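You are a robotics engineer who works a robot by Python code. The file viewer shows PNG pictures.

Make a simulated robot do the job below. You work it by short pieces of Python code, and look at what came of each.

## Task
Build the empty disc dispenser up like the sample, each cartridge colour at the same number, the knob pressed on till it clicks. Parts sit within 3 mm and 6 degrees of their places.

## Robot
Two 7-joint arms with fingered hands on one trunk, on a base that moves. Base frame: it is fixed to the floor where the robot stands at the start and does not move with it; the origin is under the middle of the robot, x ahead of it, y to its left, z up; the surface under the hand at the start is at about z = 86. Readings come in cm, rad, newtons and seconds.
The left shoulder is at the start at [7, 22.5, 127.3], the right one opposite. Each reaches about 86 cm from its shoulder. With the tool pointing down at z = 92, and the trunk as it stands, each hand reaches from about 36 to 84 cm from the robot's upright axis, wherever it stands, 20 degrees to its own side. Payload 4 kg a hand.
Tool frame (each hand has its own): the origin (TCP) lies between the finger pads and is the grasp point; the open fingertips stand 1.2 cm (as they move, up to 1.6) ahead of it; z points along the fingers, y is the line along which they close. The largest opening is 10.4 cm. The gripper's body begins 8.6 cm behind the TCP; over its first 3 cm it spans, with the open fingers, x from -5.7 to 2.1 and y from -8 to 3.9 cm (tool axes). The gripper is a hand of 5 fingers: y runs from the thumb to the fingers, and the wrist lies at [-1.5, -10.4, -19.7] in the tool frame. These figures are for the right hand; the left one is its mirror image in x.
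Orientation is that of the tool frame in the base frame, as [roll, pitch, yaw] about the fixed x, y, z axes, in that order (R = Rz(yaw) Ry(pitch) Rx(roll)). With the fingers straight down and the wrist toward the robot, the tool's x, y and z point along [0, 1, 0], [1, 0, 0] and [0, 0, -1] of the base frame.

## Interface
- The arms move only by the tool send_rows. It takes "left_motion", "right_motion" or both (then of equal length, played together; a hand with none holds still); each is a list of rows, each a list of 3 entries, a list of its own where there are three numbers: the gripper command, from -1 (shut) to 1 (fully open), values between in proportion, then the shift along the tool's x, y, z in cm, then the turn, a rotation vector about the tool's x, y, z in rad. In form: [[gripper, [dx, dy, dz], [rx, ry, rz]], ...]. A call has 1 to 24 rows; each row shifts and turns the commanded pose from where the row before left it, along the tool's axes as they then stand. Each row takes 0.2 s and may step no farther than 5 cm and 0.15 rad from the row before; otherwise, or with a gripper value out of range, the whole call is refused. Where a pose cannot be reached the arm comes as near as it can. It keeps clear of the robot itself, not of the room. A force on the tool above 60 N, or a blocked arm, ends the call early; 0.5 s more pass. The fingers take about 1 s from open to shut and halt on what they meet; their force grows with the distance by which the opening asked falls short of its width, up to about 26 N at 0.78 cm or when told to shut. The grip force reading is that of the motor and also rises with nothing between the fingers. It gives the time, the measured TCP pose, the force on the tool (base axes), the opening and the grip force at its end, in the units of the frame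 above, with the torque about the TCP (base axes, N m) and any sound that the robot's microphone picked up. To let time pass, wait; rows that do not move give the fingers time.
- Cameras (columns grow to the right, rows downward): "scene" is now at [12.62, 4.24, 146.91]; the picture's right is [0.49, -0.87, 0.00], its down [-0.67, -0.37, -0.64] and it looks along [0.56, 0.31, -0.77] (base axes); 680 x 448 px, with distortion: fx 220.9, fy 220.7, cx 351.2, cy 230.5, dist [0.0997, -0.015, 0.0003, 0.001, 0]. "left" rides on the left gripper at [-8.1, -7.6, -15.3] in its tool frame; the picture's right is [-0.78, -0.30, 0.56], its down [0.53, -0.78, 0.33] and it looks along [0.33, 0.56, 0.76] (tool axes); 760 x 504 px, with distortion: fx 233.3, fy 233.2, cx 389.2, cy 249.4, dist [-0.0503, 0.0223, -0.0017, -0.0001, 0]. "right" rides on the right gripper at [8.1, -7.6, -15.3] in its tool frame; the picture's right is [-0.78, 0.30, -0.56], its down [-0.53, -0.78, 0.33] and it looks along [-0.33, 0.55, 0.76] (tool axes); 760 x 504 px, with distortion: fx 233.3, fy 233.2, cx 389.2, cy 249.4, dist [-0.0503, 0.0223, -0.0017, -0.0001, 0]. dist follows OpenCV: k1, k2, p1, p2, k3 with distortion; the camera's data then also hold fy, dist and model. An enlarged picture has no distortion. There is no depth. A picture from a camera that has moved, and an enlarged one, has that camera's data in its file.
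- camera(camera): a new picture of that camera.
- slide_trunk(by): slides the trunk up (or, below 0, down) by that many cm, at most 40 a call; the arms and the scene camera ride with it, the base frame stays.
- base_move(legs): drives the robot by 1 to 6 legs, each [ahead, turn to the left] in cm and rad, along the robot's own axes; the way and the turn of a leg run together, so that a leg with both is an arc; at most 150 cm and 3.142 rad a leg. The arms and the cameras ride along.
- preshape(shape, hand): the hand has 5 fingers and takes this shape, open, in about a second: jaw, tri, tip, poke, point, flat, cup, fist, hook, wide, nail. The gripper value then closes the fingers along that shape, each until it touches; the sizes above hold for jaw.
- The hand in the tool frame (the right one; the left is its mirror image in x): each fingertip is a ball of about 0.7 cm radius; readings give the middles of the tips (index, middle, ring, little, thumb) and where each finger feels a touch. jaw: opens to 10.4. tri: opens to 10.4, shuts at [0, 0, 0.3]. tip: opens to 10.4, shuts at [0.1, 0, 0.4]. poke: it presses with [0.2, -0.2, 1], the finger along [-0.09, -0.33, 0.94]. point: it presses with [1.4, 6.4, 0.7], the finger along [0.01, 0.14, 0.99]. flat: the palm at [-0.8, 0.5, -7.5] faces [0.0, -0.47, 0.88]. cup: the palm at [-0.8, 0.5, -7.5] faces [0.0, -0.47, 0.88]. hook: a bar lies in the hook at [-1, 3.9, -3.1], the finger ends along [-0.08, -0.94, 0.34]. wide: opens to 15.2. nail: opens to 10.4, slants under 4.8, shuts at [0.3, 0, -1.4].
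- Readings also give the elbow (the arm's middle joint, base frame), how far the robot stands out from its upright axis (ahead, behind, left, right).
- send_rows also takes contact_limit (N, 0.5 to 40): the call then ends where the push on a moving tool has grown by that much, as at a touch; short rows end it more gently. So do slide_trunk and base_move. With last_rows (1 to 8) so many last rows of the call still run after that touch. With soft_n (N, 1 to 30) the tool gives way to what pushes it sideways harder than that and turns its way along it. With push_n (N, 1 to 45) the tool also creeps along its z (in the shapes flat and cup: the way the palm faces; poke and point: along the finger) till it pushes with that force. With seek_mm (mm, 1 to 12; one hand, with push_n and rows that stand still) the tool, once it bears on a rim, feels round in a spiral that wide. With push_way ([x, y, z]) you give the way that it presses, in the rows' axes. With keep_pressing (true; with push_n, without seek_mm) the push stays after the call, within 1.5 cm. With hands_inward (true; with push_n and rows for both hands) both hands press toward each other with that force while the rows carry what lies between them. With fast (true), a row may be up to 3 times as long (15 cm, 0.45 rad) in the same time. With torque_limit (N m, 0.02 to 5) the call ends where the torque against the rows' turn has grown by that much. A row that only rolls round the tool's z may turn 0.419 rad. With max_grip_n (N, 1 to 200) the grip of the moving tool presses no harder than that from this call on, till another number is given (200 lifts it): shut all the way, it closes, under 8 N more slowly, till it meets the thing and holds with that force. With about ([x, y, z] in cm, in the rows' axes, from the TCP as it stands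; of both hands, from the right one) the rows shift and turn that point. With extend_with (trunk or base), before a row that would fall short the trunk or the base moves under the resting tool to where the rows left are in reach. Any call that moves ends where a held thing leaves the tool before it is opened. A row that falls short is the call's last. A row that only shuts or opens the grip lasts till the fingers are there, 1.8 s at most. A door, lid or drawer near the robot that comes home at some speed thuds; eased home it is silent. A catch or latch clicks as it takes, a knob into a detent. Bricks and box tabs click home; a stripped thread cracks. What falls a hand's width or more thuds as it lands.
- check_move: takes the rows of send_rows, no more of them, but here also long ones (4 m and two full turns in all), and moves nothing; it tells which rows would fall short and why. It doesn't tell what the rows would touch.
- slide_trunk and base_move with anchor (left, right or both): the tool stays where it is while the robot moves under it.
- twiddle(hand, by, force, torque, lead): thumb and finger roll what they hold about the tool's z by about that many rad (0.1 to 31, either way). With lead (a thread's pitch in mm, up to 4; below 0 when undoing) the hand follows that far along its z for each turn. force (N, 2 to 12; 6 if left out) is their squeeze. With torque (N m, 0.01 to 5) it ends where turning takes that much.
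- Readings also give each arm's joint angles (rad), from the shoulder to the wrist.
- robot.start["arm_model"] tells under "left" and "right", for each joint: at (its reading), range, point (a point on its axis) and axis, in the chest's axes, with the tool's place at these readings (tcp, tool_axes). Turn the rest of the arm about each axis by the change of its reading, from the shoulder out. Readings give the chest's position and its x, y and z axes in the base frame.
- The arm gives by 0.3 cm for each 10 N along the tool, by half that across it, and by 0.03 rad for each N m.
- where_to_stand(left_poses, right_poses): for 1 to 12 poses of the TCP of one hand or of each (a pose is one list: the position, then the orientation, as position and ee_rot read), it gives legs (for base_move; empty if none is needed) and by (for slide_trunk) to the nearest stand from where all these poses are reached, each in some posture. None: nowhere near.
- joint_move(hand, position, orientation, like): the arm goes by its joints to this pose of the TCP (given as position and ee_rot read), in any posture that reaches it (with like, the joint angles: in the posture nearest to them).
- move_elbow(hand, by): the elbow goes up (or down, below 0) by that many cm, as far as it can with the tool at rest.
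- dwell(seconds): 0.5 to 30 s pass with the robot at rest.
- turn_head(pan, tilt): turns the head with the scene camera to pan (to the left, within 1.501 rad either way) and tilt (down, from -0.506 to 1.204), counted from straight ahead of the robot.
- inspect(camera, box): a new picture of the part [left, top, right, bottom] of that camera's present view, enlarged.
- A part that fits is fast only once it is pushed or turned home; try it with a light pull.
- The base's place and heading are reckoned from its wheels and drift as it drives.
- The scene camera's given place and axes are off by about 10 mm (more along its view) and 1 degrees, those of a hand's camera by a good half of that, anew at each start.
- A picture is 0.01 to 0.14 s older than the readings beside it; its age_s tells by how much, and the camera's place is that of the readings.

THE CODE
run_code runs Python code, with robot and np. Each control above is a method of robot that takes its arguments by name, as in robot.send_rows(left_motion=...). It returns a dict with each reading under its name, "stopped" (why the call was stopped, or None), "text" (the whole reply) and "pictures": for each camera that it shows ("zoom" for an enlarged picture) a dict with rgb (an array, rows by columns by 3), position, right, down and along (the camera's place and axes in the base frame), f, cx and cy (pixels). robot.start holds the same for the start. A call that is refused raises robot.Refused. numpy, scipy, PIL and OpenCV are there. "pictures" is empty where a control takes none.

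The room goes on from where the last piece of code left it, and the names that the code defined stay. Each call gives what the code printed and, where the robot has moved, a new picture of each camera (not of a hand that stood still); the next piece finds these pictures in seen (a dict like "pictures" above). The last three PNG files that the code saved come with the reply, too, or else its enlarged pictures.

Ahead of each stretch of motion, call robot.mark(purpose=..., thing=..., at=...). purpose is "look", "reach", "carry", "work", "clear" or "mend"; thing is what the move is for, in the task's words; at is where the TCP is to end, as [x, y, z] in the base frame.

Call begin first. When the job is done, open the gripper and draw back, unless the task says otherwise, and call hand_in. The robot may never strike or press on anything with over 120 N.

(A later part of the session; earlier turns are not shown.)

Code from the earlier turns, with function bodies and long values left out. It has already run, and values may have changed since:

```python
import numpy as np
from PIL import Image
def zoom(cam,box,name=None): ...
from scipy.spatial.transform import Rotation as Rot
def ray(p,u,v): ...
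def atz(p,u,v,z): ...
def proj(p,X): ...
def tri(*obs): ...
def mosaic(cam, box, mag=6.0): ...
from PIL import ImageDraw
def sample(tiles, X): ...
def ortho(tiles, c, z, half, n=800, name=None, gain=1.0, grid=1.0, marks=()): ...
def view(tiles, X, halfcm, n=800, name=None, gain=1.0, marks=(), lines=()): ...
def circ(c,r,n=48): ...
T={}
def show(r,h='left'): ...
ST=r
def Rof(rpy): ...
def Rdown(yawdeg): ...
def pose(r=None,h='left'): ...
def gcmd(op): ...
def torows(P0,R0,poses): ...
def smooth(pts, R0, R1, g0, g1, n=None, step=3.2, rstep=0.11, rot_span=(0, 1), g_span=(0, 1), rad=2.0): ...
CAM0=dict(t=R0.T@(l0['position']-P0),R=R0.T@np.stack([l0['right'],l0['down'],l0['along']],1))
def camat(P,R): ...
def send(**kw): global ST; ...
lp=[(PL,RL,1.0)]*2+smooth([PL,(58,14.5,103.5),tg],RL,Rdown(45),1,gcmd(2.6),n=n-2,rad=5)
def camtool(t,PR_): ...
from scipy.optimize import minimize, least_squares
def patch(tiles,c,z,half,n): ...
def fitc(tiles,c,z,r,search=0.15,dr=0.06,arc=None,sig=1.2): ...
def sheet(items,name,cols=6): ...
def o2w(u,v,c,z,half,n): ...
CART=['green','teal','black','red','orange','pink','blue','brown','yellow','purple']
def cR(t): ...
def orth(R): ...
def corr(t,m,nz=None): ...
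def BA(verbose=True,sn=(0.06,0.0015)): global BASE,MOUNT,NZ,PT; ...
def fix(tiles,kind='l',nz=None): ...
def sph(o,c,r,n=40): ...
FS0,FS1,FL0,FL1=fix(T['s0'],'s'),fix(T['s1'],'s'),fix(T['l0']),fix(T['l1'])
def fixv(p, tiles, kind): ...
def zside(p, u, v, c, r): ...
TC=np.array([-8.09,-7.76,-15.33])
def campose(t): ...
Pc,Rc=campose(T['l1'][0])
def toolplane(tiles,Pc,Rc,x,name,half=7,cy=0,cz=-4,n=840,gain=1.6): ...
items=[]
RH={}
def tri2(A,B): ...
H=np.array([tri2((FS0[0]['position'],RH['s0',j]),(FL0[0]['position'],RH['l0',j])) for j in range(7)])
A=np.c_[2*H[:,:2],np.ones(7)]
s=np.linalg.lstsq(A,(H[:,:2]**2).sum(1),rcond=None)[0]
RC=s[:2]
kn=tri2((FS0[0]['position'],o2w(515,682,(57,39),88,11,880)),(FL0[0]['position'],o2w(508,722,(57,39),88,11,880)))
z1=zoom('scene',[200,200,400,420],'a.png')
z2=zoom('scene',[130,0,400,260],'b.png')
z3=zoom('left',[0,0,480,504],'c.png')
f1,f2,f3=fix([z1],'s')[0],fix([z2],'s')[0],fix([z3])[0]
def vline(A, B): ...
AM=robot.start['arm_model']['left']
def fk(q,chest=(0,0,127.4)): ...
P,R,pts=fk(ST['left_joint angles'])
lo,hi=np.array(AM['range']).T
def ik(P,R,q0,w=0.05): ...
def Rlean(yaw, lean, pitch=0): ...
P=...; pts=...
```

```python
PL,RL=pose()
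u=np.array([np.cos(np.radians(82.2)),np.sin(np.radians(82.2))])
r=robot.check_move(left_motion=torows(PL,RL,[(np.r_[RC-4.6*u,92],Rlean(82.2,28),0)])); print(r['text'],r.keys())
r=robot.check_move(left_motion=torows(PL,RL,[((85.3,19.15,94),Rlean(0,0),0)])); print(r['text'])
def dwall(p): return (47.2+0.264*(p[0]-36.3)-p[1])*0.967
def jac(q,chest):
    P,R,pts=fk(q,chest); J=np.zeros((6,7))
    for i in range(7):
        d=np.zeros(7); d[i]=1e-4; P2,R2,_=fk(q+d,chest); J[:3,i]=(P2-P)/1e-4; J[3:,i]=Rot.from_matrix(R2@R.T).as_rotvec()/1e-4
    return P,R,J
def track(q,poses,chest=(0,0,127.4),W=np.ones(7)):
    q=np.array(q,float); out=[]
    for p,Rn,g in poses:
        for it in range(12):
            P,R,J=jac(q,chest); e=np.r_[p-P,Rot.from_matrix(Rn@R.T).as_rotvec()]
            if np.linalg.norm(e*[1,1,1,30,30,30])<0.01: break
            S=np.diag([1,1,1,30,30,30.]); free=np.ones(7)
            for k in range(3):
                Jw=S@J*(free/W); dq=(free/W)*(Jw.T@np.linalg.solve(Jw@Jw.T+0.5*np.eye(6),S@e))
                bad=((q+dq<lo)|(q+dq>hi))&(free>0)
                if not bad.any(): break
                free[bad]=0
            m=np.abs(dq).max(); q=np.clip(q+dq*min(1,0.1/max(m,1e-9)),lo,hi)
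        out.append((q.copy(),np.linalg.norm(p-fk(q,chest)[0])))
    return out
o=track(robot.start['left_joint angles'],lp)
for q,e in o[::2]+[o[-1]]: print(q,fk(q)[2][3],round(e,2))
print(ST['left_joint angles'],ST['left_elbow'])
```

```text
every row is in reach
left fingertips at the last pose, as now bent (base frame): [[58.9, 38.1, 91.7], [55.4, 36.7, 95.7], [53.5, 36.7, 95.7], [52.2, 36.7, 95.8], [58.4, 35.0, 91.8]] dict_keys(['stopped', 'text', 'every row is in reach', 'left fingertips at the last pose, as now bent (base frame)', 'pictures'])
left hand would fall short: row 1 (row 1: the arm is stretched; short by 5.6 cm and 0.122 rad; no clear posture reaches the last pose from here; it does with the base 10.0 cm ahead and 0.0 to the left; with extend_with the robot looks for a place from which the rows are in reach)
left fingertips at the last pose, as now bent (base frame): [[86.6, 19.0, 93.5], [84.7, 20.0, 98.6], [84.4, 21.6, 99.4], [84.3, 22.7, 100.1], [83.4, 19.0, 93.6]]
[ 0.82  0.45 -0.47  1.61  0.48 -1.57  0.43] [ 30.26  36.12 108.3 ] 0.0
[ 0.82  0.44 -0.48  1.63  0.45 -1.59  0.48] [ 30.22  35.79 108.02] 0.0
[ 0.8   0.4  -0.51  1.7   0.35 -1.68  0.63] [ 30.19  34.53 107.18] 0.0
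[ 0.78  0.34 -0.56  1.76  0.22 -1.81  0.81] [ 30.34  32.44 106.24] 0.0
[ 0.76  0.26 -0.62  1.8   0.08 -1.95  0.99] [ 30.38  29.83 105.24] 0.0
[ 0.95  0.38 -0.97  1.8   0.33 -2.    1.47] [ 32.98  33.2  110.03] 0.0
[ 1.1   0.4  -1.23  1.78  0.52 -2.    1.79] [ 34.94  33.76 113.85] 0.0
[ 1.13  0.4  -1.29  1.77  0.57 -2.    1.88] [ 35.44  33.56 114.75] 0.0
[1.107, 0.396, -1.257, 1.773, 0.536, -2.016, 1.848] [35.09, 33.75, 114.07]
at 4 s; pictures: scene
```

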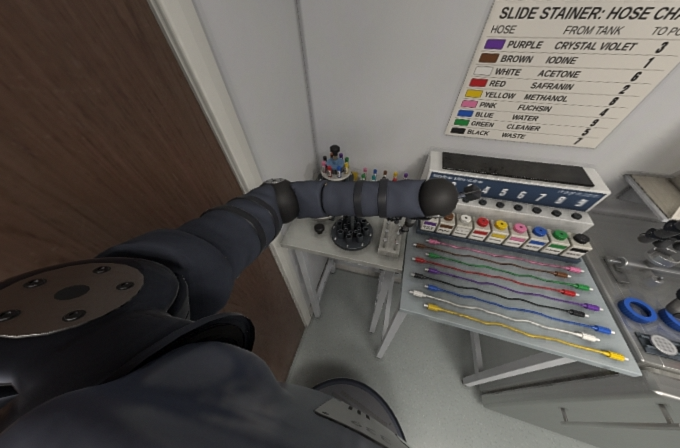

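```python
import time
AX=[np.array(a)/np.linalg.norm(a) for a in AM['axis']]; PTS=[np.array(p) for p in AM['point']]
def rodr(a,t):
    K=np.array([[0,-a[2],a[1]],[a[2],0,-a[0]],[-a[1],a[0],0]]); return np.eye(3)+np.sin(t)*K+(1-np.cos(t))*K@K
TAX=np.array(AM['tool_axes']).T; TCP0=np.array(AM['tcp'])
def fkj(q,chest):
    R=np.eye(3); t=np.array(chest,float); pts=[];ax=[]
    for i in range(7):
        pts.append(R@PTS[i]+t); ax.append(R@AX[i]); Ri=rodr(AX[i],q[i]-AM['at'][i]); t=t+R@(PTS[i]-Ri@PTS[i]); R=R@Ri
    P=R@TCP0+t; pts=np.array(pts); ax=np.array(ax)
    return P,R@TAX,np.vstack([np.cross(ax,P-pts).T,ax.T]),pts
def jac(q,chest): return fkj(q,chest)[:3]
def fk(q,chest=(0,0,127.4)):
    P,R,J,pts=fkj(q,chest); return P,R,pts
def rv(R):
    w=0.5*np.array([R[2,1]-R[1,2],R[0,2]-R[2,0],R[1,0]-R[0,1]]); s=np.linalg.norm(w); c=(np.trace(R)-1)/2
    return w*(np.arctan2(s,c)/s) if s>1e-9 else w
def solve(q,P,R,chest,it=40):
    q=np.array(q,float); S=np.array([1,1,1,30,30,30.])
    for i in range(it):
        p,r,J,pts=fkj(q,chest); e=np.r_[P-p,rv(R@r.T)]*S
        if np.linalg.norm(e)<0.02: return q,pts
        Jw=J*S[:,None]; dq=Jw.T@np.linalg.solve(Jw@Jw.T+0.3*np.eye(6),e); q+=dq*min(1,0.25/np.abs(dq).max())
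    return None,None
def swivels(P,R,chest,q0=None):
    q0=np.array(robot.start['left_joint angles']) if q0 is None else q0
    q,pts=solve(q0,P,R,chest,80)
    if q is None: return []
    out=[(q,pts)]
    for sg in (1,-1):
        qq=q.copy(); n0=None
        for k in range(22):
            n=np.linalg.svd(fkj(qq,chest)[2])[2][-1]
            n=n*sg*np.sign(n[2]) if n0 is None else n*np.sign(n@n0); n0=n
            qq,pts=solve(qq+0.1*n,P,R,chest)
            if qq is None: break
            out.append((qq,pts))
    return [(q,p) for q,p in out if np.all(q>lo+0.04) and np.all(q<hi-0.04)]
def best(P,R,chest):
    s=swivels(np.array(P,float),R,chest)
    if not s: return None
    return round(max(dwall(p[3]) for q,p in s),1)
def uu(a): return np.array([np.cos(np.radians(a)),np.sin(np.radians(a))])
KEY={'pinR1 0':((54.5,10.5,92.3),Rlean(0,0)),'pinR1 28':((54.5,10.5,92.3),Rlean(28,0)),'pinL4 -50':((64,16.7,92.3),Rlean(-50,0)),
 'put 28':((53,27.4,101),Rlean(28,0)),'put -50':((52.6,25.6,101),Rlean(-50,0)),'put 0':((50.5,25,102),Rlean(0,0)),
 'ringA37':(np.r_[RC-4.6*uu(37.2),88],Rlean(37.2,28)),'ringB37':(np.r_[BASE[:2]-4.6*uu(37.2),100],Rlean(37.2,28)),
 'ringA82':(np.r_[RC-4.6*uu(82.2),88],Rlean(82.2,28)),'ringB82':(np.r_[BASE[:2]-4.6*uu(82.2),100],Rlean(82.2,28)),
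 'wideA':(np.r_[RC,88],Rlean(50,0)),'wideB':(np.r_[BASE[:2],100],Rlean(50,0)),
 'purple':((85.3,19.2,93.8),Rlean(0,0)),'pink':((80.8,34.5,93.8),Rlean(0,0)),'knob':((50.2,36.5,88.5),Rlean(20,0)),'brass':((75.5,17,87.2),Rlean(0,0))}
t0=time.time()
print(list(KEY))
for bx in (0,8,11):
    for h in (-8,0,8,15):
        print(bx,h,[best(P,R,(bx,0,127.4+h)) for P,R in KEY.values()])
print(time.time()-t0)
```

```text
['pinR1 0', 'pinR1 28', 'pinL4 -50', 'put 28', 'put -50', 'put 0', 'ringA37', 'ringB37', 'ringA82', 'ringB82', 'wideA', 'wideB', 'purple', 'pink', 'knob', 'brass']
0 -8 [np.float64(29.9), np.float64(30.9), np.float64(32.6), np.float64(31.1), np.float64(7.7), np.float64(3.6), np.float64(31.7), np.float64(29.8), np.float64(29.7), np.float64(31.7), np.float64(31.5), np.float64(32.5), None, None, np.float64(29.6), np.float64(33.3)]
0 0 [np.float64(29.0), np.float64(30.3), np.float64(32.6), np.float64(29.8), np.float64(13.7), np.float64(30.8), np.float64(30.9), np.float64(27.9), np.float64(29.8), np.float64(30.3), np.float64(31.1), np.float64(31.4), None, None, np.float64(29.7), np.float64(33.0)]
0 8 [np.float64(28.3), np.float64(28.6), np.float64(31.9), np.float64(30.0), np.float64(28.3), np.float64(29.0), np.float64(29.2), np.float64(27.4), np.float64(29.3), np.float64(28.8), np.float64(30.8), np.float64(30.2), None, None, np.float64(28.0), None]
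0 15 [np.float64(28.0), np.float64(28.6), np.float64(29.7), np.float64(28.4), np.float64(27.7), np.float64(28.6), np.float64(26.6), np.float64(26.6), np.float64(29.3), np.float64(27.4), np.float64(28.5), np.float64(28.8), None, None, np.float64(28.2), None]
8 -8 [np.float64(31.0), np.float64(31.5), np.float64(30.6), np.float64(-4.0), np.float64(4.8), np.float64(-1.1), np.float64(32.1), None, np.float64(30.6), np.float64(32.4), np.float64(32.8), np.float64(-1.0), np.float64(35.8), np.float64(31.0), np.float64(31.1), np.float64(33.9)]
8 0 [np.float64(29.7), np.float64(30.7), np.float64(32.2), np.float64(31.2), np.float64(10.6), np.float64(12.8), np.float64(31.6), None, np.float64(29.3), np.float64(29.6), np.float64(31.8), np.float64(31.0), np.float64(34.7), np.float64(29.9), np.float64(30.0), np.float64(33.1)]
8 8 [np.float64(29.0), np.float64(28.9), np.float64(32.4), np.float64(29.8), np.float64(19.3), np.float64(28.6), np.float64(31.0), np.float64(27.3), np.float64(29.5), np.float64(28.2), np.float64(31.5), np.float64(29.9), np.float64(30.0), np.float64(27.5), np.float64(28.2), np.float64(33.9)]
8 15 [np.float64(28.7), np.float64(29.2), np.float64(32.3), np.float64(28.0), np.float64(27.9), np.float64(28.1), np.float64(28.7), np.float64(26.2), np.float64(29.3), np.float64(28.5), np.float64(31.6), np.float64(28.6), None, np.float64(21.4), np.float64(28.8), np.float64(33.7)]
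11 -8 [np.float64(32.2), np.float64(32.4), np.float64(26.5), np.float64(-4.6), np.float64(4.2), None, np.float64(32.5), None, np.float64(30.7), None, np.float64(33.0), np.float64(-1.2), np.float64(36.5), np.float64(33.0), np.float64(31.2), np.float64(34.3)]
11 0 [np.float64(29.2), np.float64(30.1), np.float64(32.5), np.float64(31.0), np.float64(9.9), None, np.float64(30.9), None, np.float64(29.5), np.float64(30.8), np.float64(32.1), np.float64(32.4), np.float64(35.5), np.float64(32.2), np.float64(30.0), np.float64(33.7)]
11 8 [np.float64(28.4), np.float64(29.9), np.float64(32.8), np.float64(29.6), np.float64(18.8), np.float64(30.1), np.float64(30.5), np.float64(27.1), np.float64(29.8), np.float64(29.4), np.float64(32.1), np.float64(29.6), np.float64(35.6), np.float64(30.5), np.float64(28.0), np.float64(33.9)]
11 15 [np.float64(28.2), np.float64(28.7), np.float64(31.7), np.float64(27.8), np.float64(27.7), np.float64(27.7), np.float64(29.2), np.float64(27.6), np.float64(29.7), np.float64(28.2), np.float64(31.4), np.float64(30.1), np.float64(30.1), np.float64(27.4), np.float64(28.7), np.float64(34.1)]
15.547898530960083
at 4 s; pictures: none, as the robot has not moved
```

```python
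def handsph(op):
    h=op/2+0.68
    S=[(-0.1,h,0.35,0.72),(-0.1,h+0.45,-0.3,0.75),(-0.1,h+0.9,-1.0,0.9),(-0.2,h+1.5,-2,0.85),(-0.3,h+2.1,-2.9,1.0),(-0.4,h+1.9,-4.3,0.95),(-0.5,max(3.7,h+1),-5.7,1.05),(-0.6,3.7,-7.2,1.4),
       (-0.1,-h,0.25,0.75),(-0.1,-h-0.5,-0.7,0.8),(-0.1,-h-1.0,-1.7,1.05),(-0.1,-h-1.3,-3.2,1.0),(0,-3.3,-4.8,1.5),(0,-2.6,-6.6,2.2),
       (0.97,-0.4,-4.6,0.75),(1.0,0.45,-3.3,0.85),(1.05,1.5,-3.3,0.85),(1.1,2.6,-3.3,0.95),(1.2,3.2,-5.5,1.0),
       (2.5,-0.7,-5.5,0.75),(2.6,0.1,-4.2,0.85),(2.7,1.1,-4.0,0.85),(2.8,2.2,-3.9,0.95),(3,3,-6,1),
       (3.6,-0.9,-6.2,0.7),(3.9,-0.1,-5.1,0.8),(4.3,1.7,-5.0,0.9),(4.6,2.3,-7,1.1),
       (-0.3,1,-9.5,2.0),(1.8,1,-9.5,2),(3.8,0.5,-9.5,2),(0,-3,-11,2.4),(3.2,-3,-11.5,2.4),(1.5,-6,-14,3.6),(1.5,-10.4,-19.7,4.8),(-8.1,-7.8,-15.8,3.0)]
    return np.array(S)
BC=BASE[:2].copy()
WORLD={}  # name:(x,y,r,zlow,ztop)
def setworld():
    WORLD.clear()
    WORLD['shaft']=(*BC,0.45,86,97.7); WORLD['stub']=(*BC,0.32,86,98.5); WORLD['base']=(*BC,7.15,86,87.65)
    for j in range(1,9):
        WORLD[f'o{j}']=(*PT[f'o{j}'][:2],1.0,86,90.42); WORLD[f'i{j}']=(*PT[f'i{j}'][:2],0.7,86,90.03)
    for f in PT:
        if f[0]=='p' and f[1] in 'LR': WORLD[f]=(*PT[f][:2],0.55,86,92.5)
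        if f in CART: WORLD[f]=(*PT[f][:2],0.72,86,94.14)
    WORLD['plate']=(*PT['hub'][:2],3.55,86,86.5); WORLD['hub']=(*PT['hub'][:2],1.1,86,88.35); WORLD['brass']=(*PT['brass'][:2],0.85,86,87.8)
    WORLD['knob']=(*kn[:2],1.85,86,89.15); WORLD['ring']=(*RC,6.0,86,88.03)
    WORLD['sbase']=(74.52,44.3,7.15,86,90.55); WORLD['sring']=(74.52,44.3,6.0,86,94.1); WORLD['scart']=(74.52,44.3,5.35,86,98.25); WORLD['sknob']=(74.52,44.3,1.9,86,103.6)
    for k,(x,y) in enumerate([(68.5,5.5),(70,0.5),(71.5,-4.5)]): WORLD[f'bottle{k}']=(x,y,3.5,86,95)
    for k,(x,y) in enumerate([(81,6.5),(83,-1),(85,-8)]): WORLD[f'stainer{k}']=(x,y,7,86,106)
setworld()
def clearance(P,R,op,held=None,skip=(),S=None):
    S=handsph(op) if S is None else S
    X=S[:,:3]@R.T+P; r=S[:,3]
    if held is not None: X=np.vstack([X,held[:,:3]@R.T+P]); r=np.r_[r,held[:,3]]
    bestv=(99,None,None)
    for k,(x,y,rr,z0,z1) in WORLD.items():
        if k in skip: continue
        dr=np.hypot(X[:,0]-x,X[:,1]-y)-rr; dz=X[:,2]-z1
        d=np.where((dr>0)&(dz>0),np.hypot(dr,dz),np.maximum(dr,dz))-r; i=d.argmin()
        if d[i]<bestv[0]: bestv=(round(float(d[i]),2),k,int(i))
    for k,d in (('wall',dwall(X.T)-r),('back',((82.25-X[:,0])*0.967+(59.24-X[:,1])*0.255)-r),('table',X[:,2]-86-r)):
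        if k not in skip and d.min()<bestv[0]: bestv=(round(float(d.min()),2),k,int(d.argmin()))
    return bestv
def dense(P0,R0,g0,poses,m=4):
    out=[];prev=(np.array(P0),R0,g0)
    for p,R,g in poses:
        w=rv(prev[1].T@R)
        for t in np.arange(1,m+1)/m: out.append((prev[0]+t*(p-prev[0]),prev[1]@Rot.from_rotvec(w*t).as_matrix(),prev[2]+t*(g-prev[2])))
        prev=(np.array(p),R,g)
    return out
def pathclear(P0,R0,g0,poses,op=None,held=None,skip=()):
    return min((clearance(p,R,(g+1)*5.2 if op is None else op,held,skip)+(tuple(p.round(1)),) for p,R,g in dense(P0,R0,g0,poses)),key=lambda t:t[0])
PIN=np.array([-0.1,0,0.35])   # pinch middle in the tool frame
def tcp_for(X,R,off=PIN): return np.array(X)-R@off
plan=[('pR1',8,45,0),('pL4',4,35,-15),('pL3',3,10,-15),('pL1',7,10,0),('pR4',6,-12,0),('pL2',2,-12,-15),('pR3',5,-48,0),('pR2',1,-48,-15)]
for pin,s,yaw,lean in plan:
    R=Rlean(yaw,lean); G=tcp_for(np.r_[PT[pin][:2],92.1],R); E=tcp_for(np.r_[PT[f'i{s}'][:2],94.65],R)
    c1=clearance(G,R,2.2,skip=(pin,)); del WORLD[pin]
    c2=clearance(E,R,2.0); c3=clearance(E,R,2.0,skip=[k for k in WORLD if k[:3]=='pin'and k[3:].isdigit()]); WORLD[f'pin{s}']=(*PT[f'i{s}'][:2],0.55,86,93.7)
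    print(pin,s,yaw,lean,c1,c2,c3)
setworld()
for h in (0,8):
    ch=(0,0,127.4+h); q=np.array(ST['left_joint angles']); P,R=fk(q,ch)[:2]; res=[]
    for pin,s,yaw,lean in plan:
        Rn=Rlean(yaw,lean); G=np.r_[PT[pin][:2],92.4]; E=np.r_[PT[f'i{s}'][:2],95]
        ps=smooth([P,np.r_[P[:2],100.5],np.r_[G[:2],100],G],R,Rn,0,0)+smooth([G,np.r_[G[:2],100],np.r_[E[:2],100],E],Rn,Rn,0,0)
        o=track(q,ps,ch); q=o[-1][0]; P,R=E,Rn
        res.append((round(min(dwall(fk(x,ch)[2][3]) for x,e in o),1),round(max(e for x,e in o),2),round(min(x[5] for x,e in o),2)))
    print(h,[tuple(map(float,x)) for x in res])
```

```text
pR1 8 45 0 (0.71, 'pR2', 2) (1.38, 'shaft', 0) (1.38, 'shaft', 0)
pL4 4 35 -15 (0.64, 'pL3', 9) (0.75, 'stub', 20) (0.75, 'stub', 20)
pL3 3 10 -15 (0.16, 'pL2', 9) (0.27, 'pin4', 0) (0.57, 'stub', 20)
pL1 7 10 0 (0.14, 'pL2', 2) (0.34, 'pin8', 8) (1.64, 'shaft', 0)
pR4 6 -12 0 (0.65, 'pR3', 9) (0.3, 'pin7', 8) (1.26, 'shaft', 8)
pL2 2 -12 -15 (1.23, 'pR3', 2) (0.23, 'pin3', 0) (0.32, 'stub', 21)
pR3 5 -48 0 (1.51, 'bottle0', 4) (0.3, 'pin6', 8) (1.01, 'shaft', 8)
pR2 1 -48 -15 (4.54, 'bottle0', 4) (0.23, 'pin2', 0) (0.25, 'stub', 21)
0 [(-1.9, 0.0, -2.01), (-1.7, 0.01, -1.85), (0.5, 0.0, -1.8), (-6.9, 0.0, -1.63), (-7.5, 0.0, -1.24), (-7.3, 0.0, -1.42), (-5.8, 0.0, -1.22), (-8.8, 0.0, -1.01)]
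8 [(-1.3, 0.0, -1.99), (-1.0, 0.0, -1.72), (1.3, 0.0, -1.66), (-6.0, 0.0, -1.49), (-6.4, 0.0, -1.08), (-6.2, 0.0, -1.28), (-4.7, 0.0, -1.07), (-7.5, 0.0, -0.83)]
at 4 s; pictures: none, as the robot has not moved
```

```python
setworld()
for s in range(1,9):
    print('socket',s)
    for lean in (0,-12,-20):
        print('  ',lean,[ (yaw,clearance(tcp_for(np.r_[PT[f'i{s}'][:2],94.65],Rlean(yaw,lean)),Rlean(yaw,lean),2.0)[0]) for yaw in range(-75,76,15)])
plan=[('pR2',8,40,0),('pL2',4,35,-12),('pL1',7,0,0),('pR1',3,-5,-12),('pL3',6,-30,0),('pR3',2,-45,-12),('pL4',5,-55,0),('pR4',1,-65,-20)]
def simseq(q,ch,plan):
    P,R=fk(q,ch)[:2]; res=[]
    for pin,s,yaw,lean in plan:
        Rn=Rlean(yaw,lean); G=np.r_[PT[pin][:2],92.4]; E=np.r_[PT[f'i{s}'][:2],95]
        ps=smooth([P,np.r_[P[:2],100.5],np.r_[G[:2],100],G],R,Rn,0,0)+smooth([G,np.r_[G[:2],100],np.r_[E[:2],100],E],Rn,Rn,0,0)
        o=track(q,ps,ch); q=o[-1][0]; P,R=E,Rn; el=np.array([fk(x,ch)[2][3] for x,e in o])
        res.append((round(dwall(el.T).min(),1),round(el[:,1].min()),round(max(e for x,e in o),2),round(min(np.minimum(x-lo,hi-x).min() for x,e in o),2)))
    return [tuple(map(float,x)) for x in res]
for h in (8,15):
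    ch=(0,0,127.4+h)
    for z in (99.4,):
        sw=swivels(np.array([54.5,11.1,z]),Rdown(45),ch,np.array(ST['left_joint angles'])); sw.sort(key=lambda t:t[1][3][1])
        for q,p in sw[:14:3]: print(h,p[3],q,simseq(q,ch,plan))
```

```text
socket 1
   0 [(-75, -0.15), (-60, -0.24), (-45, -0.21), (-30, -0.6), (-15, -0.75), (0, -0.69), (15, -1.17), (30, -0.66), (45, -0.04), (60, 0.53), (75, 0.97)]
   -12 [(-75, 0.37), (-60, 0.2), (-45, 0.14), (-30, -0.01), (-15, -0.34), (0, -0.93), (15, -1.03), (30, -0.91), (45, -0.29), (60, 0.33), (75, 0.93)]
   -20 [(-75, 0.89), (-60, 0.67), (-45, 0.49), (-30, 0.23), (-15, 0.08), (0, -0.49), (15, -0.96), (30, -1.03), (45, -0.44), (60, 0.18), (75, 0.77)]
socket 2
   0 [(-75, 0.47), (-60, 0.46), (-45, 0.0), (-30, -0.15), (-15, -0.24), (0, -0.21), (15, -0.6), (30, -0.75), (45, -0.69), (60, -1.17), (75, -0.66)]
   -12 [(-75, 0.52), (-60, 0.7), (-45, 0.47), (-30, 0.37), (-15, 0.2), (0, 0.14), (15, -0.01), (30, -0.34), (45, -0.93), (60, -1.03), (75, -0.91)]
   -20 [(-75, 0.54), (-60, 0.97), (-45, 0.95), (-30, 0.89), (-15, 0.67), (0, 0.49), (15, 0.23), (30, 0.08), (45, -0.49), (60, -0.96), (75, -1.03)]
socket 3
   0 [(-75, -1.22), (-60, -0.77), (-45, -0.14), (-30, 0.47), (-15, 0.46), (0, 0.0), (15, -0.15), (30, -0.24), (45, -0.21), (60, -0.6), (75, -0.75)]
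   -12 [(-75, -0.98), (-60, -0.39), (-45, 0.09), (-30, 0.52), (-15, 0.7), (0, 0.47), (15, 0.37), (30, 0.2), (45, 0.14), (60, -0.01), (75, -0.34)]
   -20 [(-75, -0.82), (-60, -0.28), (-45, 0.1), (-30, 0.54), (-15, 0.97), (0, 0.95), (15, 0.89), (30, 0.67), (45, 0.49), (60, 0.23), (75, 0.08)]
socket 4
   0 [(-75, 0.45), (-60, -0.17), (-45, -0.79), (-30, -1.22), (-15, -0.77), (0, -0.14), (15, 0.47), (30, 0.46), (45, 0.0), (60, -0.15), (75, -0.24)]
   -12 [(-75, 0.09), (-60, -0.53), (-45, -1.09), (-30, -0.98), (-15, -0.39), (0, 0.09), (15, 0.52), (30, 0.7), (45, 0.47), (60, 0.37), (75, 0.2)]
   -20 [(-75, -0.11), (-60, -0.73), (-45, -1.13), (-30, -0.82), (-15, -0.28), (0, 0.1), (15, 0.54), (30, 0.97), (45, 0.95), (60, 0.89), (75, 0.67)]
socket 5
   0 [(-75, 1.72), (-60, 1.34), (-45, 0.92), (-30, 0.45), (-15, -0.17), (0, -0.79), (15, -1.22), (30, -0.77), (45, -0.14), (60, 0.47), (75, 0.46)]
   -12 [(-75, 1.57), (-60, 1.28), (-45, 0.7), (-30, 0.09), (-15, -0.53), (0, -1.09), (15, -0.98), (30, -0.39), (45, 0.09), (60, 0.52), (75, 0.7)]
   -20 [(-75, 1.06), (-60, 0.98), (-45, 0.51), (-30, -0.11), (-15, -0.73), (0, -1.13), (15, -0.82), (30, -0.28), (45, 0.1), (60, 0.54), (75, 0.97)]
socket 6
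   0 [(-75, 0.53), (-60, 0.97), (-45, 1.38), (-30, 1.72), (-15, 1.34), (0, 0.92), (15, 0.45), (30, -0.17), (45, -0.79), (60, -1.22), (75, -0.77)]
   -12 [(-75, 0.33), (-60, 0.93), (-45, 1.38), (-30, 1.57), (-15, 1.28), (0, 0.7), (15, 0.09), (30, -0.53), (45, -1.09), (60, -0.98), (75, -0.39)]
   -20 [(-75, 0.18), (-60, 0.77), (-45, 0.94), (-30, 1.06), (-15, 0.98), (0, 0.51), (15, -0.11), (30, -0.73), (45, -1.13), (60, -0.82), (75, -0.28)]
socket 7
   0 [(-75, -1.17), (-60, -0.66), (-45, -0.04), (-30, 0.53), (-15, 0.97), (0, 1.38), (15, 1.72), (30, 1.34), (45, 0.92), (60, 0.45), (75, -0.17)]
   -12 [(-75, -1.03), (-60, -0.91), (-45, -0.29), (-30, 0.33), (-15, 0.93), (0, 1.38), (15, 1.57), (30, 1.28), (45, 0.7), (60, 0.09), (75, -0.53)]
   -20 [(-75, -0.96), (-60, -1.03), (-45, -0.44), (-30, 0.18), (-15, 0.77), (0, 0.94), (15, 1.06), (30, 0.98), (45, 0.51), (60, -0.11), (75, -0.73)]
socket 8
   0 [(-75, -0.6), (-60, -0.75), (-45, -0.69), (-30, -1.17), (-15, -0.66), (0, -0.04), (15, 0.53), (30, 0.97), (45, 1.38), (60, 1.72), (75, 1.34)]
   -12 [(-75, -0.01), (-60, -0.34), (-45, -0.93), (-30, -1.03), (-15, -0.91), (0, -0.29), (15, 0.33), (30, 0.93), (45, 1.38), (60, 1.57), (75, 1.28)]
   -20 [(-75, 0.23), (-60, 0.08), (-45, -0.49), (-30, -0.96), (-15, -1.03), (0, -0.44), (15, 0.18), (30, 0.77), (45, 0.94), (60, 1.06), (75, 0.98)]
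8 [ 18.79  12.28 106.27] [ 0.32 -0.3  -0.27  1.67 -0.76 -1.68  0.87] [(19.5, 12.0, 0.0, 0.1), (19.6, 15.0, 0.0, 0.2), (12.3, 19.0, 0.0, 0.31), (12.3, 20.0, 0.0, 0.35), (8.4, 26.0, 0.0, 0.51), (6.8, 26.0, 0.0, 0.54), (6.7, 29.0, 0.01, 0.48), (3.0, 28.0, 0.0, 0.5)]
8 [ 20.56  16.56 105.86] [ 0.37 -0.16 -0.4   1.67 -0.61 -1.78  1.  ] [(14.5, 17.0, 0.0, 0.22), (14.6, 19.0, 0.0, 0.22), (7.1, 24.0, 0.0, 0.32), (7.0, 25.0, 0.0, 0.43), (3.7, 30.0, 0.0, 0.55), (2.2, 30.0, 0.0, 0.66), (2.1, 31.0, 0.01, 0.6), (-1.3, 31.0, 0.0, 0.63)]
8 [ 22.56  20.54 106.31] [ 0.44 -0.03 -0.53  1.67 -0.44 -1.85  1.13] [(9.9, 20.0, 0.0, 0.15), (10.0, 23.0, 0.0, 0.16), (2.3, 29.0, 0.0, 0.29), (2.3, 28.0, 0.0, 0.41), (-0.2, 34.0, 0.0, 0.6), (-1.3, 33.0, 0.0, 0.66), (-1.4, 33.0, 0.01, 0.69), (-4.4, 33.0, 0.0, 0.67)]
8 [ 39.12  23.29 143.09] [ 1.85  0.06 -2.5   1.67  1.28 -1.11  2.5 ] [(6.6, 23.0, 0.0, 0.01), (7.1, 25.0, 0.0, 0.0), (-1.3, 33.0, 0.0, 0.03), (-0.9, 29.0, 0.0, 0.01), (-1.4, 36.0, 0.0, 0.0), (-2.5, 36.0, 0.0, 0.01), (-2.9, 38.0, 0.01, 0.0), (-4.9, 34.0, 0.0, 0.16)]
8 [ 25.39  25.16 108.08] [ 0.55  0.12 -0.72  1.67 -0.22 -1.92  1.33] [(4.7, 25.0, 0.0, 0.09), (4.8, 27.0, 0.0, 0.12), (-2.7, 34.0, 0.01, 0.28), (-2.6, 32.0, 0.0, 0.43), (-3.9, 37.0, 0.0, 0.66), (-4.3, 36.0, 0.0, 0.66), (-4.4, 35.0, 0.01, 0.69), (-6.8, 35.0, 0.0, 0.67)]
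15 [ 16.58  12.05 112.55] [ 0.25 -0.31 -0.22  1.54 -0.78 -1.48  0.96] [(19.2, 12.0, 0.0, 0.09), (19.3, 15.0, 0.0, 0.18), (10.6, 19.0, 0.0, 0.31), (10.6, 20.0, 0.0, 0.36), (6.4, 27.0, 0.0, 0.55), (4.9, 27.0, 0.0, 0.56), (4.7, 28.0, 0.0, 0.6), (1.2, 28.0, 0.0, 0.59)]
15 [ 18.1   16.23 111.91] [ 0.29 -0.17 -0.37  1.54 -0.64 -1.58  1.08] [(14.4, 16.0, 0.0, 0.23), (14.5, 19.0, 0.0, 0.31), (5.7, 24.0, 0.0, 0.48), (5.8, 24.0, 0.0, 0.49), (2.4, 31.0, 0.0, 0.68), (1.1, 30.0, 0.0, 0.65), (0.9, 30.0, 0.0, 0.66), (-2.2, 30.0, 0.0, 0.66)]
15 [ 20.01  20.18 112.11] [ 0.35 -0.04 -0.52  1.54 -0.48 -1.66  1.21] [(9.9, 20.0, 0.0, 0.34), (10.0, 22.0, 0.0, 0.34), (1.5, 29.0, 0.0, 0.47), (1.6, 28.0, 0.0, 0.6), (-0.8, 34.0, 0.0, 0.78), (-1.7, 32.0, 0.0, 0.74), (-1.8, 31.0, 0.0, 0.71), (-4.5, 32.0, 0.0, 0.73)]
15 [ 40.01  23.27 143.34] [ 1.65  0.06 -2.49  1.54  1.14 -1.13  2.53] [(8.5, 22.0, 0.0, 0.01), (9.0, 24.0, 0.0, 0.01), (1.4, 31.0, 0.0, 0.02), (1.5, 27.0, 0.0, 0.02), (0.9, 34.0, 0.0, 0.0), (0.6, 32.0, 0.0, 0.01), (0.8, 32.0, 0.17, 0.0), (-1.2, 32.0, 0.0, 0.04)]
15 [ 22.94  24.76 113.55] [ 0.46  0.11 -0.72  1.54 -0.27 -1.73  1.39] [(4.8, 24.0, 0.0, 0.27), (5.0, 25.0, 0.0, 0.29), (-2.5, 33.0, 0.01, 0.45), (-2.4, 31.0, 0.0, 0.61), (-3.4, 36.0, 0.0, 0.79), (-3.8, 34.0, 0.0, 0.8), (-3.9, 33.0, 0.01, 0.77), (-6.0, 34.0, 0.0, 0.79)]
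at 4 s; pictures: none, as the robot has not moved
```

```python
def Rz(a): return np.array([[np.cos(a),-np.sin(a),0],[np.sin(a),np.cos(a),0],[0,0,1]])
def fkj(q,chest):
    R=Rz(chest[3]) if len(chest)>3 else np.eye(3); t=np.array(chest[:3],float); pts=[];ax=[]
    for i in range(7):
        pts.append(R@PTS[i]+t); ax.append(R@AX[i]); Ri=rodr(AX[i],q[i]-AM['at'][i]); t=t+R@(PTS[i]-Ri@PTS[i]); R=R@Ri
    P=R@TCP0+t; pts=np.array(pts); ax=np.array(ax)
    return P,R@TAX,np.vstack([np.cross(ax,P-pts).T,ax.T]),pts
plan=[('pR2',8,40,0),('pL2',4,30,-18),('pL1',7,10,0),('pR1',3,0,-18),('pL3',6,-10,0),('pR3',2,-30,-20),('pL4',5,-45,0),('pR4',1,-55,-20)]
def jobs():
    J=[(np.r_[PT[p][:2],92.4],np.r_[PT[f'i{s}'][:2],95],Rlean(y,l),100.5) for p,s,y,l in plan]
    J.append((np.r_[RC,87.7],np.r_[BC,91],Rlean(58,0),101))
    for c,s in zip(['purple','orange','green','yellow','black','pink','blue','red'],[5,6,4,3,7,8,2,1]): J.append((np.r_[PT[c][:2],93.8],np.r_[PT[f'o{s}'][:2],96],Rlean(0,0),103))
    J+=[(np.r_[PT['hub'][:2],88],np.r_[BC,96.5],Rlean(0,0),101.5),(np.r_[PT['brass'][:2],87.3],np.r_[BC,98],Rlean(0,0),101.5),(np.r_[kn[:2],88.5],np.r_[BC,100],Rlean(20,0),102)]
    return J
def simjobs(q,ch,J):
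    P,R=fk(q,ch)[:2]; res=[]
    for G,E,Rn,zt in J:
        ps=smooth([P,np.r_[P[:2],zt],np.r_[G[:2],zt],G],R,Rn,0,0,step=5)+smooth([G,np.r_[G[:2],zt],np.r_[E[:2],zt],E],Rn,Rn,0,0,step=5)
        o=track(q,ps,ch); q=o[-1][0]; P,R=E,Rn; el=np.array([fk(x,ch)[2][3] for x,e in o])
        res.append((dwall(el.T).min(),np.hypot(el[:,0]-ch[0],el[:,1]-ch[1]).min(),max(e for x,e in o),min(np.minimum(x-lo,hi-x).min() for x,e in o)))
    return np.array(res)
t0=time.time()
for ang,h in [(-25,8),(-35,8),(-35,14),(-45,12)]:
    ch=(0,0,127.4+h,np.radians(ang))
    sw=swivels(np.array([54.5,11.1,99.4]),Rdown(45),ch,np.array([0.5,0.4,-0.3,2.0,-0.4,-1.8,1.0])); sw=[s for s in sw if s[1][3][2]<ch[2]-12]; sw.sort(key=lambda t:t[1][3][1])
    for ytarget in (8,15):
        if not sw: continue
        q,p=min(sw,key=lambda t:abs(t[1][3][1]-ytarget)); r_=simjobs(q,ch,jobs())
        print(ang,h,p[3],q); print('  wall',r_[:,0].round()); print('  axis',r_[:,1].round(),'err',r_[:,2].max().round(2)); print('  lim',r_[:,3].round(1))
print(time.time()-t0)
```

```text
-25 8 [ 19.     7.34 104.09] [ 0.16 -0.25  0.22  2.05 -0.81 -1.67  0.69]
  wall [25. 25. 18. 18. 15. 11.  9.  5.  6. 22. 20. 20. 23. 19. 19. 20. 20. 21. 20. 17.]
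  axis [22. 24. 21. 24. 29. 32. 34. 37. 22. 22. 30. 28. 26. 27. 25. 24. 23. 24. 28. 23.] err 0.01
  lim [0.2 0.3 0.3 0.3 0.4 0.3 0.3 0.4 0.2 0.3 0.4 0.4 0.3 0.3 0.3 0.2 0.2 0.2 0.4 0.3]
-25 8 [ 21.86  15.62 102.95] [ 0.13  0.03  0.03  2.05 -0.6  -1.86  0.92]
  wall [16. 16. 10.  9.  6.  2.  1. -3. -3. 11.  9.  9. 10.  7.  6.  6.  5.  5.  5.  2.]
  axis [27. 30. 30. 33. 37. 39. 43. 45. 29. 30. 37. 37. 36. 36. 35. 36. 36. 37. 39. 33.] err 0.01
  lim [0.1 0.1 0.2 0.3 0.4 0.3 0.3 0.4 0.1 0.2 0.5 0.5 0.4 0.3 0.3 0.2 0.2 0.2 0.4 0.3]
-35 8 [ 19.57   7.44 103.11] [ 0.09 -0.18  0.4   2.17 -0.73 -1.7   0.69]
  wall [25. 25. 18. 17. 14. 10.  8.  5.  6. 20. 19. 19. 21. 18. 17. 18. 18. 18. 18. 15.]
  axis [22. 24. 21. 25. 30. 32. 34. 37. 22. 23. 30. 29. 27. 28. 25. 25. 24. 25. 29. 23.] err 0.01
  lim [0.2 0.2 0.2 0.2 0.3 0.2 0.3 0.3 0.3 0.3 0.4 0.4 0.3 0.3 0.2 0.2 0.2 0.2 0.3 0.2]
-35 8 [ 21.67  14.44 102.49] [ 0.02  0.04  0.25  2.17 -0.57 -1.85  0.88]
  wall [18. 18. 11. 11.  8.  4.  2. -1. -0. 13. 11. 11. 12.  9.  8.  8.  8.  8.  7.  5.]
  axis [26. 28. 28. 32. 36. 38. 41. 43. 27. 28. 34. 35. 34. 33. 32. 33. 33. 34. 37. 30.] err 0.01
  lim [0.1 0.1 0.2 0.2 0.3 0.2 0.3 0.2 0.2 0.2 0.4 0.4 0.3 0.3 0.2 0.2 0.2 0.2 0.3 0.2]
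-35 14 [ 16.93   8.4  108.94] [ 0.01 -0.2   0.41  2.05 -0.7  -1.53  0.8 ]
  wall [22. 22. 14. 14. 10.  7.  4. -0.  1. 17. 16. 16. 18. 14. 14. 14. 14. 14. 14. 11.]
  axis [21. 23. 22. 25. 31. 34. 37. 43. 22. 22. 30. 29. 27. 28. 26. 26. 26. 27. 30. 25.] err 0.01
  lim [0.2 0.4 0.3 0.3 0.4 0.4 0.4 0.3 0.3 0.3 0.5 0.5 0.4 0.4 0.4 0.3 0.3 0.3 0.4 0.4]
-35 14 [ 18.92  15.39 108.36] [-0.07  0.01  0.25  2.05 -0.55 -1.68  1.  ]
  wall [16. 16.  8.  7.  4.  2. -1. -3. -2. 11.  9.  9. 10.  7.  6.  6.  5.  5.  5.  2.]
  axis [26. 29. 29. 32. 38. 40. 44. 49. 26. 27. 35. 35. 34. 35. 34. 35. 35. 36. 38. 33.] err 0.01
  lim [0.3 0.3 0.3 0.3 0.4 0.4 0.3 0.  0.1 0.4 0.5 0.5 0.4 0.4 0.4 0.3 0.3 0.3 0.4 0.3]
-45 12 [ 17.8    7.98 106.62] [-0.05 -0.16  0.61  2.19 -0.6  -1.6   0.76]
  wall [23. 23. 15. 15. 11.  8.  5.  2.  3. 17. 16. 15. 17. 14. 14. 14. 15. 15. 15. 12.]
  axis [21. 23. 22. 24. 30. 34. 36. 40. 22. 23. 30. 30. 28. 28. 26. 26. 25. 26. 29. 25.] err 0.01
  lim [0.3 0.3 0.2 0.2 0.3 0.3 0.3 0.1 0.2 0.3 0.5 0.4 0.3 0.3 0.3 0.3 0.3 0.3 0.4 0.3]
-45 12 [ 19.62  15.29 106.65] [-0.17  0.04  0.47  2.19 -0.47 -1.73  0.98]
  wall [17. 17.  9.  9.  5.  3.  2.  1.  2. 15. 14. 13. 15. 12. 12. 12. 12. 12. 12. 10.]
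  axis [26. 28. 28. 32. 36. 39. 41. 42. 23. 24. 31. 31. 29. 30. 27. 28. 27. 28. 31. 26.] err 0.01
  lim [0.3 0.2 0.2 0.2 0.3 0.2 0.  0.  0.1 0.3 0.5 0.4 0.3 0.3 0.3 0.3 0.3 0.3 0.4 0.3]
14.269402980804443
at 4 s; pictures: none, as the robot has not moved
```

```python
t0=time.time()
for bx,by,ang,h in [(4,-13,-15,6),(7,-14,0,6),(9,-12,0,8),(6,-17,-5,4),(10,-17,5,6)]:
    ch=(bx,by,127.4+h,np.radians(ang))
    sw=swivels(np.array([54.5,11.1,99.4]),Rdown(45),ch,np.array([0.5,0.4,-0.3,2.0,-0.4,-1.8,1.0])); sw=[s for s in sw if s[1][3][2]<ch[2]-8]; sw.sort(key=lambda t:t[1][3][1])
    print('==',bx,by,ang,h,[tuple(s[1][3].round()) for s in sw[::3]].__repr__().replace('np.float64',''))
    for ytarget in (6,12):
        if not sw: continue
        q,p=min(sw,key=lambda t:abs(t[1][3][1]-ytarget)); r_=simjobs(q,ch,jobs())
        print(p[3],q); print('  wall',r_[:,0].round()); print('  axis',r_[:,1].round(),'err',r_[:,2].max().round(2)); print('  lim',r_[:,3].round(1))
print(time.time()-t0)
```

```text
== 4 -13 -15 6 [((21.0), (-4.0), (103.0)), ((21.0), (1.0), (101.0)), ((21.0), (7.0), (101.0)), ((22.0), (12.0), (101.0)), ((23.0), (17.0), (103.0)), ((24.0), (22.0), (105.0)), ((26.0), (25.0), (108.0)), ((28.0), (28.0), (111.0)), ((30.0), (31.0), (114.0)), ((31.0), (32.0), (118.0)), ((33.0), (33.0), (121.0)), ((34.0), (33.0), (123.0))]
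[ 21.14   6.68 100.67] [ 0.08  0.02  0.19  2.19 -0.48 -1.79  0.64]
  wall [27. 26. 21. 20. 17. 14. 12. 10. 11. 20. 18. 18. 19. 16. 15. 15. 14. 14. 13. 12.]
  axis [26. 31. 29. 32. 36. 38. 41. 43. 30. 31. 39. 38. 37. 37. 37. 38. 38. 39. 41. 37.] err 0.1
  lim [0.2 0.2 0.3 0.2 0.4 0.4 0.4 0.5 0.2 0.2 0.4 0.5 0.4 0.4 0.1 0.3 0.3 0.3 0.5 0.4]
[ 21.78  12.08 101.17] [ 0.05  0.19  0.09  2.19 -0.36 -1.86  0.81]
  wall [22. 21. 16. 15. 12.  9.  8.  5.  6. 13. 11. 11. 10.  8.  7.  6.  5.  4.  4.  3.]
  axis [31. 35. 34. 37. 41. 43. 46. 48. 36. 37. 44. 45. 45. 45. 45. 46. 48. 48. 49. 47.] err 0.1
  lim [0.1 0.1 0.3 0.2 0.4 0.4 0.4 0.5 0.2 0.2 0.6 0.6 0.4 0.4 0.1 0.3 0.3 0.3 0.4 0.2]
== 7 -14 0 6 [((21.0), (-2.0), (103.0)), ((21.0), (4.0), (101.0)), ((21.0), (9.0), (101.0)), ((22.0), (14.0), (102.0)), ((23.0), (19.0), (103.0)), ((25.0), (23.0), (106.0)), ((26.0), (26.0), (108.0)), ((28.0), (29.0), (111.0)), ((30.0), (31.0), (115.0)), ((31.0), (32.0), (118.0)), ((33.0), (33.0), (121.0)), ((34.0), (33.0), (124.0))]
[ 20.7    5.34 101.19] [ 0.14 -0.09 -0.07  2.1  -0.56 -1.75  0.6 ]
  wall [28. 27. 22. 21. 18. 15. 14. 11. 12. 23. 21. 21. 24. 20. 18. 18. 18. 18. 18. 15.]
  axis [24. 29. 28. 30. 34. 36. 41. 41. 28. 28. 37. 35. 33. 34. 35. 35. 35. 36. 38. 35.] err 1.26
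  lim [0.2 0.2 0.3 0.3 0.4 0.4 0.5 0.5 0.3 0.1 0.4 0.4 0.1 0.4 0.  0.2 0.4 0.4 0.5 0.4]
[ 21.64  12.37 101.48] [ 0.18  0.13 -0.21  2.1  -0.39 -1.86  0.82]
  wall [21. 20. 15. 14. 11.  8.  7.  4.  5. 14. 12. 12. 13. 10.  8.  8.  6.  6.  6.  4.]
  axis [30. 34. 35. 36. 40. 41. 46. 45. 36. 36. 43. 43. 42. 43. 45. 46. 47. 46. 44. 46.] err 1.26
  lim [0.1 0.2 0.3 0.3 0.5 0.4 0.5 0.5 0.2 0.1 0.6 0.6 0.1 0.5 0.  0.2 0.4 0.4 0.5 0.4]
== 9 -12 0 8 [((19.0), (-1.0), (104.0)), ((19.0), (5.0), (103.0)), ((20.0), (10.0), (103.0)), ((22.0), (15.0), (103.0)), ((23.0), (20.0), (105.0)), ((25.0), (24.0), (107.0)), ((27.0), (27.0), (109.0)), ((29.0), (30.0), (112.0)), ((31.0), (32.0), (115.0)), ((33.0), (33.0), (118.0)), ((35.0), (34.0), (121.0)), ((37.0), (34.0), (125.0))]
[ 19.7    6.58 102.79] [ 0.05 -0.11 -0.13  2.13 -0.6  -1.71  0.66]
  wall [26. 26. 19. 19. 15. 12. 10.  7.  8. 20. 18. 18. 21. 17. 16. 16. 16. 17. 16. 13.]
  axis [23. 27. 27. 29. 34. 35. 41. 41. 26. 27. 36. 35. 33. 34. 35. 34. 34. 35. 37. 34.] err 0.01
  lim [0.3 0.2 0.3 0.3 0.4 0.4 0.4 0.5 0.3 0.3 0.5 0.5 0.4 0.4 0.3 0.3 0.3 0.3 0.5 0.4]
[ 20.68  11.97 102.72] [ 0.08  0.06 -0.23  2.13 -0.48 -1.8   0.82]
  wall [20. 20. 14. 13. 10.  7.  5.  2.  3. 13. 11. 11. 13.  9.  8.  8.  7.  7.  7.  5.]
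  axis [27. 32. 33. 34. 39. 40. 45. 44. 33. 33. 42. 41. 40. 41. 42. 43. 43. 44. 42. 42.] err 0.01
  lim [0.2 0.2 0.3 0.3 0.4 0.4 0.4 0.5 0.2 0.2 0.6 0.5 0.4 0.4 0.3 0.3 0.3 0.3 0.5 0.4]
== 6 -17 -5 4 [((23.0), (-6.0), (101.0)), ((22.0), (-1.0), (100.0)), ((22.0), (4.0), (99.0)), ((22.0), (10.0), (100.0)), ((23.0), (15.0), (101.0)), ((24.0), (19.0), (103.0)), ((25.0), (23.0), (106.0)), ((26.0), (26.0), (109.0)), ((27.0), (29.0), (112.0)), ((29.0), (30.0), (116.0)), ((30.0), (31.0), (119.0)), ((31.0), (32.0), (121.0))]
[22.26  6.14 99.2 ] [ 0.16  0.06  0.06  2.17 -0.42 -1.84  0.6 ]
  wall [28. 27. 22. 21. 19. 16. 15. 12. 14. 22. 20. 20. 22. 18. 15. 15. 13. 13. 12. 11.]
  axis [28. 32. 31. 33. 38. 39. 42. 43. 32. 33. 41. 39. 38. 39. 41. 42. 42. 43. 45. 42.] err 1.63
  lim [0.2 0.2 0.2 0.3 0.4 0.4 0.5 0.5 0.2 0.2 0.4 0.4 0.2 0.4 0.3 0.2 0.4 0.4 0.6 0.5]
[22.55 11.4  99.93] [ 0.16  0.22 -0.04  2.17 -0.29 -1.9   0.77]
  wall [23. 22. 17. 16. 14. 11. 10.  8.  9. 15. 13. 13. 13. 10.  7.  6.  5.  5.  5.  5.]
  axis [33. 37. 36. 38. 42. 43. 47. 47. 39. 39. 46. 46. 45. 46. 47. 49. 50. 51. 53. 54.] err 12.28
  lim [0.1 0.1 0.2 0.3 0.5 0.4 0.5 0.6 0.2 0.2 0.6 0.6 0.2 0.5 0.2 0.2 0.4 0.4 0.1 0.5]
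== 10 -17 5 6 [((21.0), (-4.0), (102.0)), ((21.0), (2.0), (101.0)), ((21.0), (7.0), (101.0)), ((22.0), (13.0), (102.0)), ((23.0), (17.0), (103.0)), ((24.0), (22.0), (106.0)), ((25.0), (25.0), (108.0)), ((27.0), (28.0), (112.0)), ((28.0), (30.0), (115.0)), ((30.0), (31.0), (118.0)), ((31.0), (32.0), (121.0)), ((33.0), (32.0), (124.0))]
[ 20.92   5.58 100.89] [ 0.12 -0.02 -0.12  2.14 -0.47 -1.76  0.61]
  wall [28. 27. 22. 21. 18. 15. 14. 11. 12. 27. 27. 27.  5.  3.  2.  2.  2.  2.  4.  2.]
  axis [26. 30. 30. 32. 36. 37. 43. 42. 30. 31. 49. 49. 48. 53. 50. 50. 52. 55. 52. 56.] err 21.09
  lim [0.2 0.2 0.3 0.3 0.5 0.4 0.5 0.5 0.3 0.  0.  0.  0.  0.2 0.  0.  0.  0.  0.  0. ]
[ 21.58  12.65 101.7 ] [ 0.16  0.2  -0.27  2.14 -0.3  -1.85  0.84]
  wall [21. 20. 15. 14. 12.  8.  8.  5.  6. 18. 27. 27.  5.  3.  2.  2.  2.  2.  4.  2.]
  axis [32. 36. 37. 38. 42. 43. 47. 46. 38. 39. 49. 49. 48. 53. 50. 50. 52. 55. 52. 56.] err 21.09
  lim [0.1 0.2 0.3 0.3 0.5 0.4 0.5 0.6 0.2 0.  0.  0.  0.  0.2 0.  0.  0.  0.  0.  0. ]
19.803377389907837
at 4 s; pictures: none, as the robot has not moved
```

```python
rc=robot.camera(camera='right')['pictures']['right']; sc_=robot.camera(camera='scene')['pictures']['scene']
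mk=[(0,0,27),(7.5,-13,27),(7.5,-13,65)]
ortho([rc],(10,-30),0,100,name='a.png',grid=10,marks=mk,gain=1.2)
ortho(fix([sc_],'s'),(10,-30),0,100,name='b.png',grid=10,marks=mk,gain=1.2)
ortho(fix([sc_],'s'),(30,-30),86,70,name='c.png',grid=10,marks=mk,gain=1.2);
```

```text
at 4 s; pictures: a.png, b.png, c.png
```

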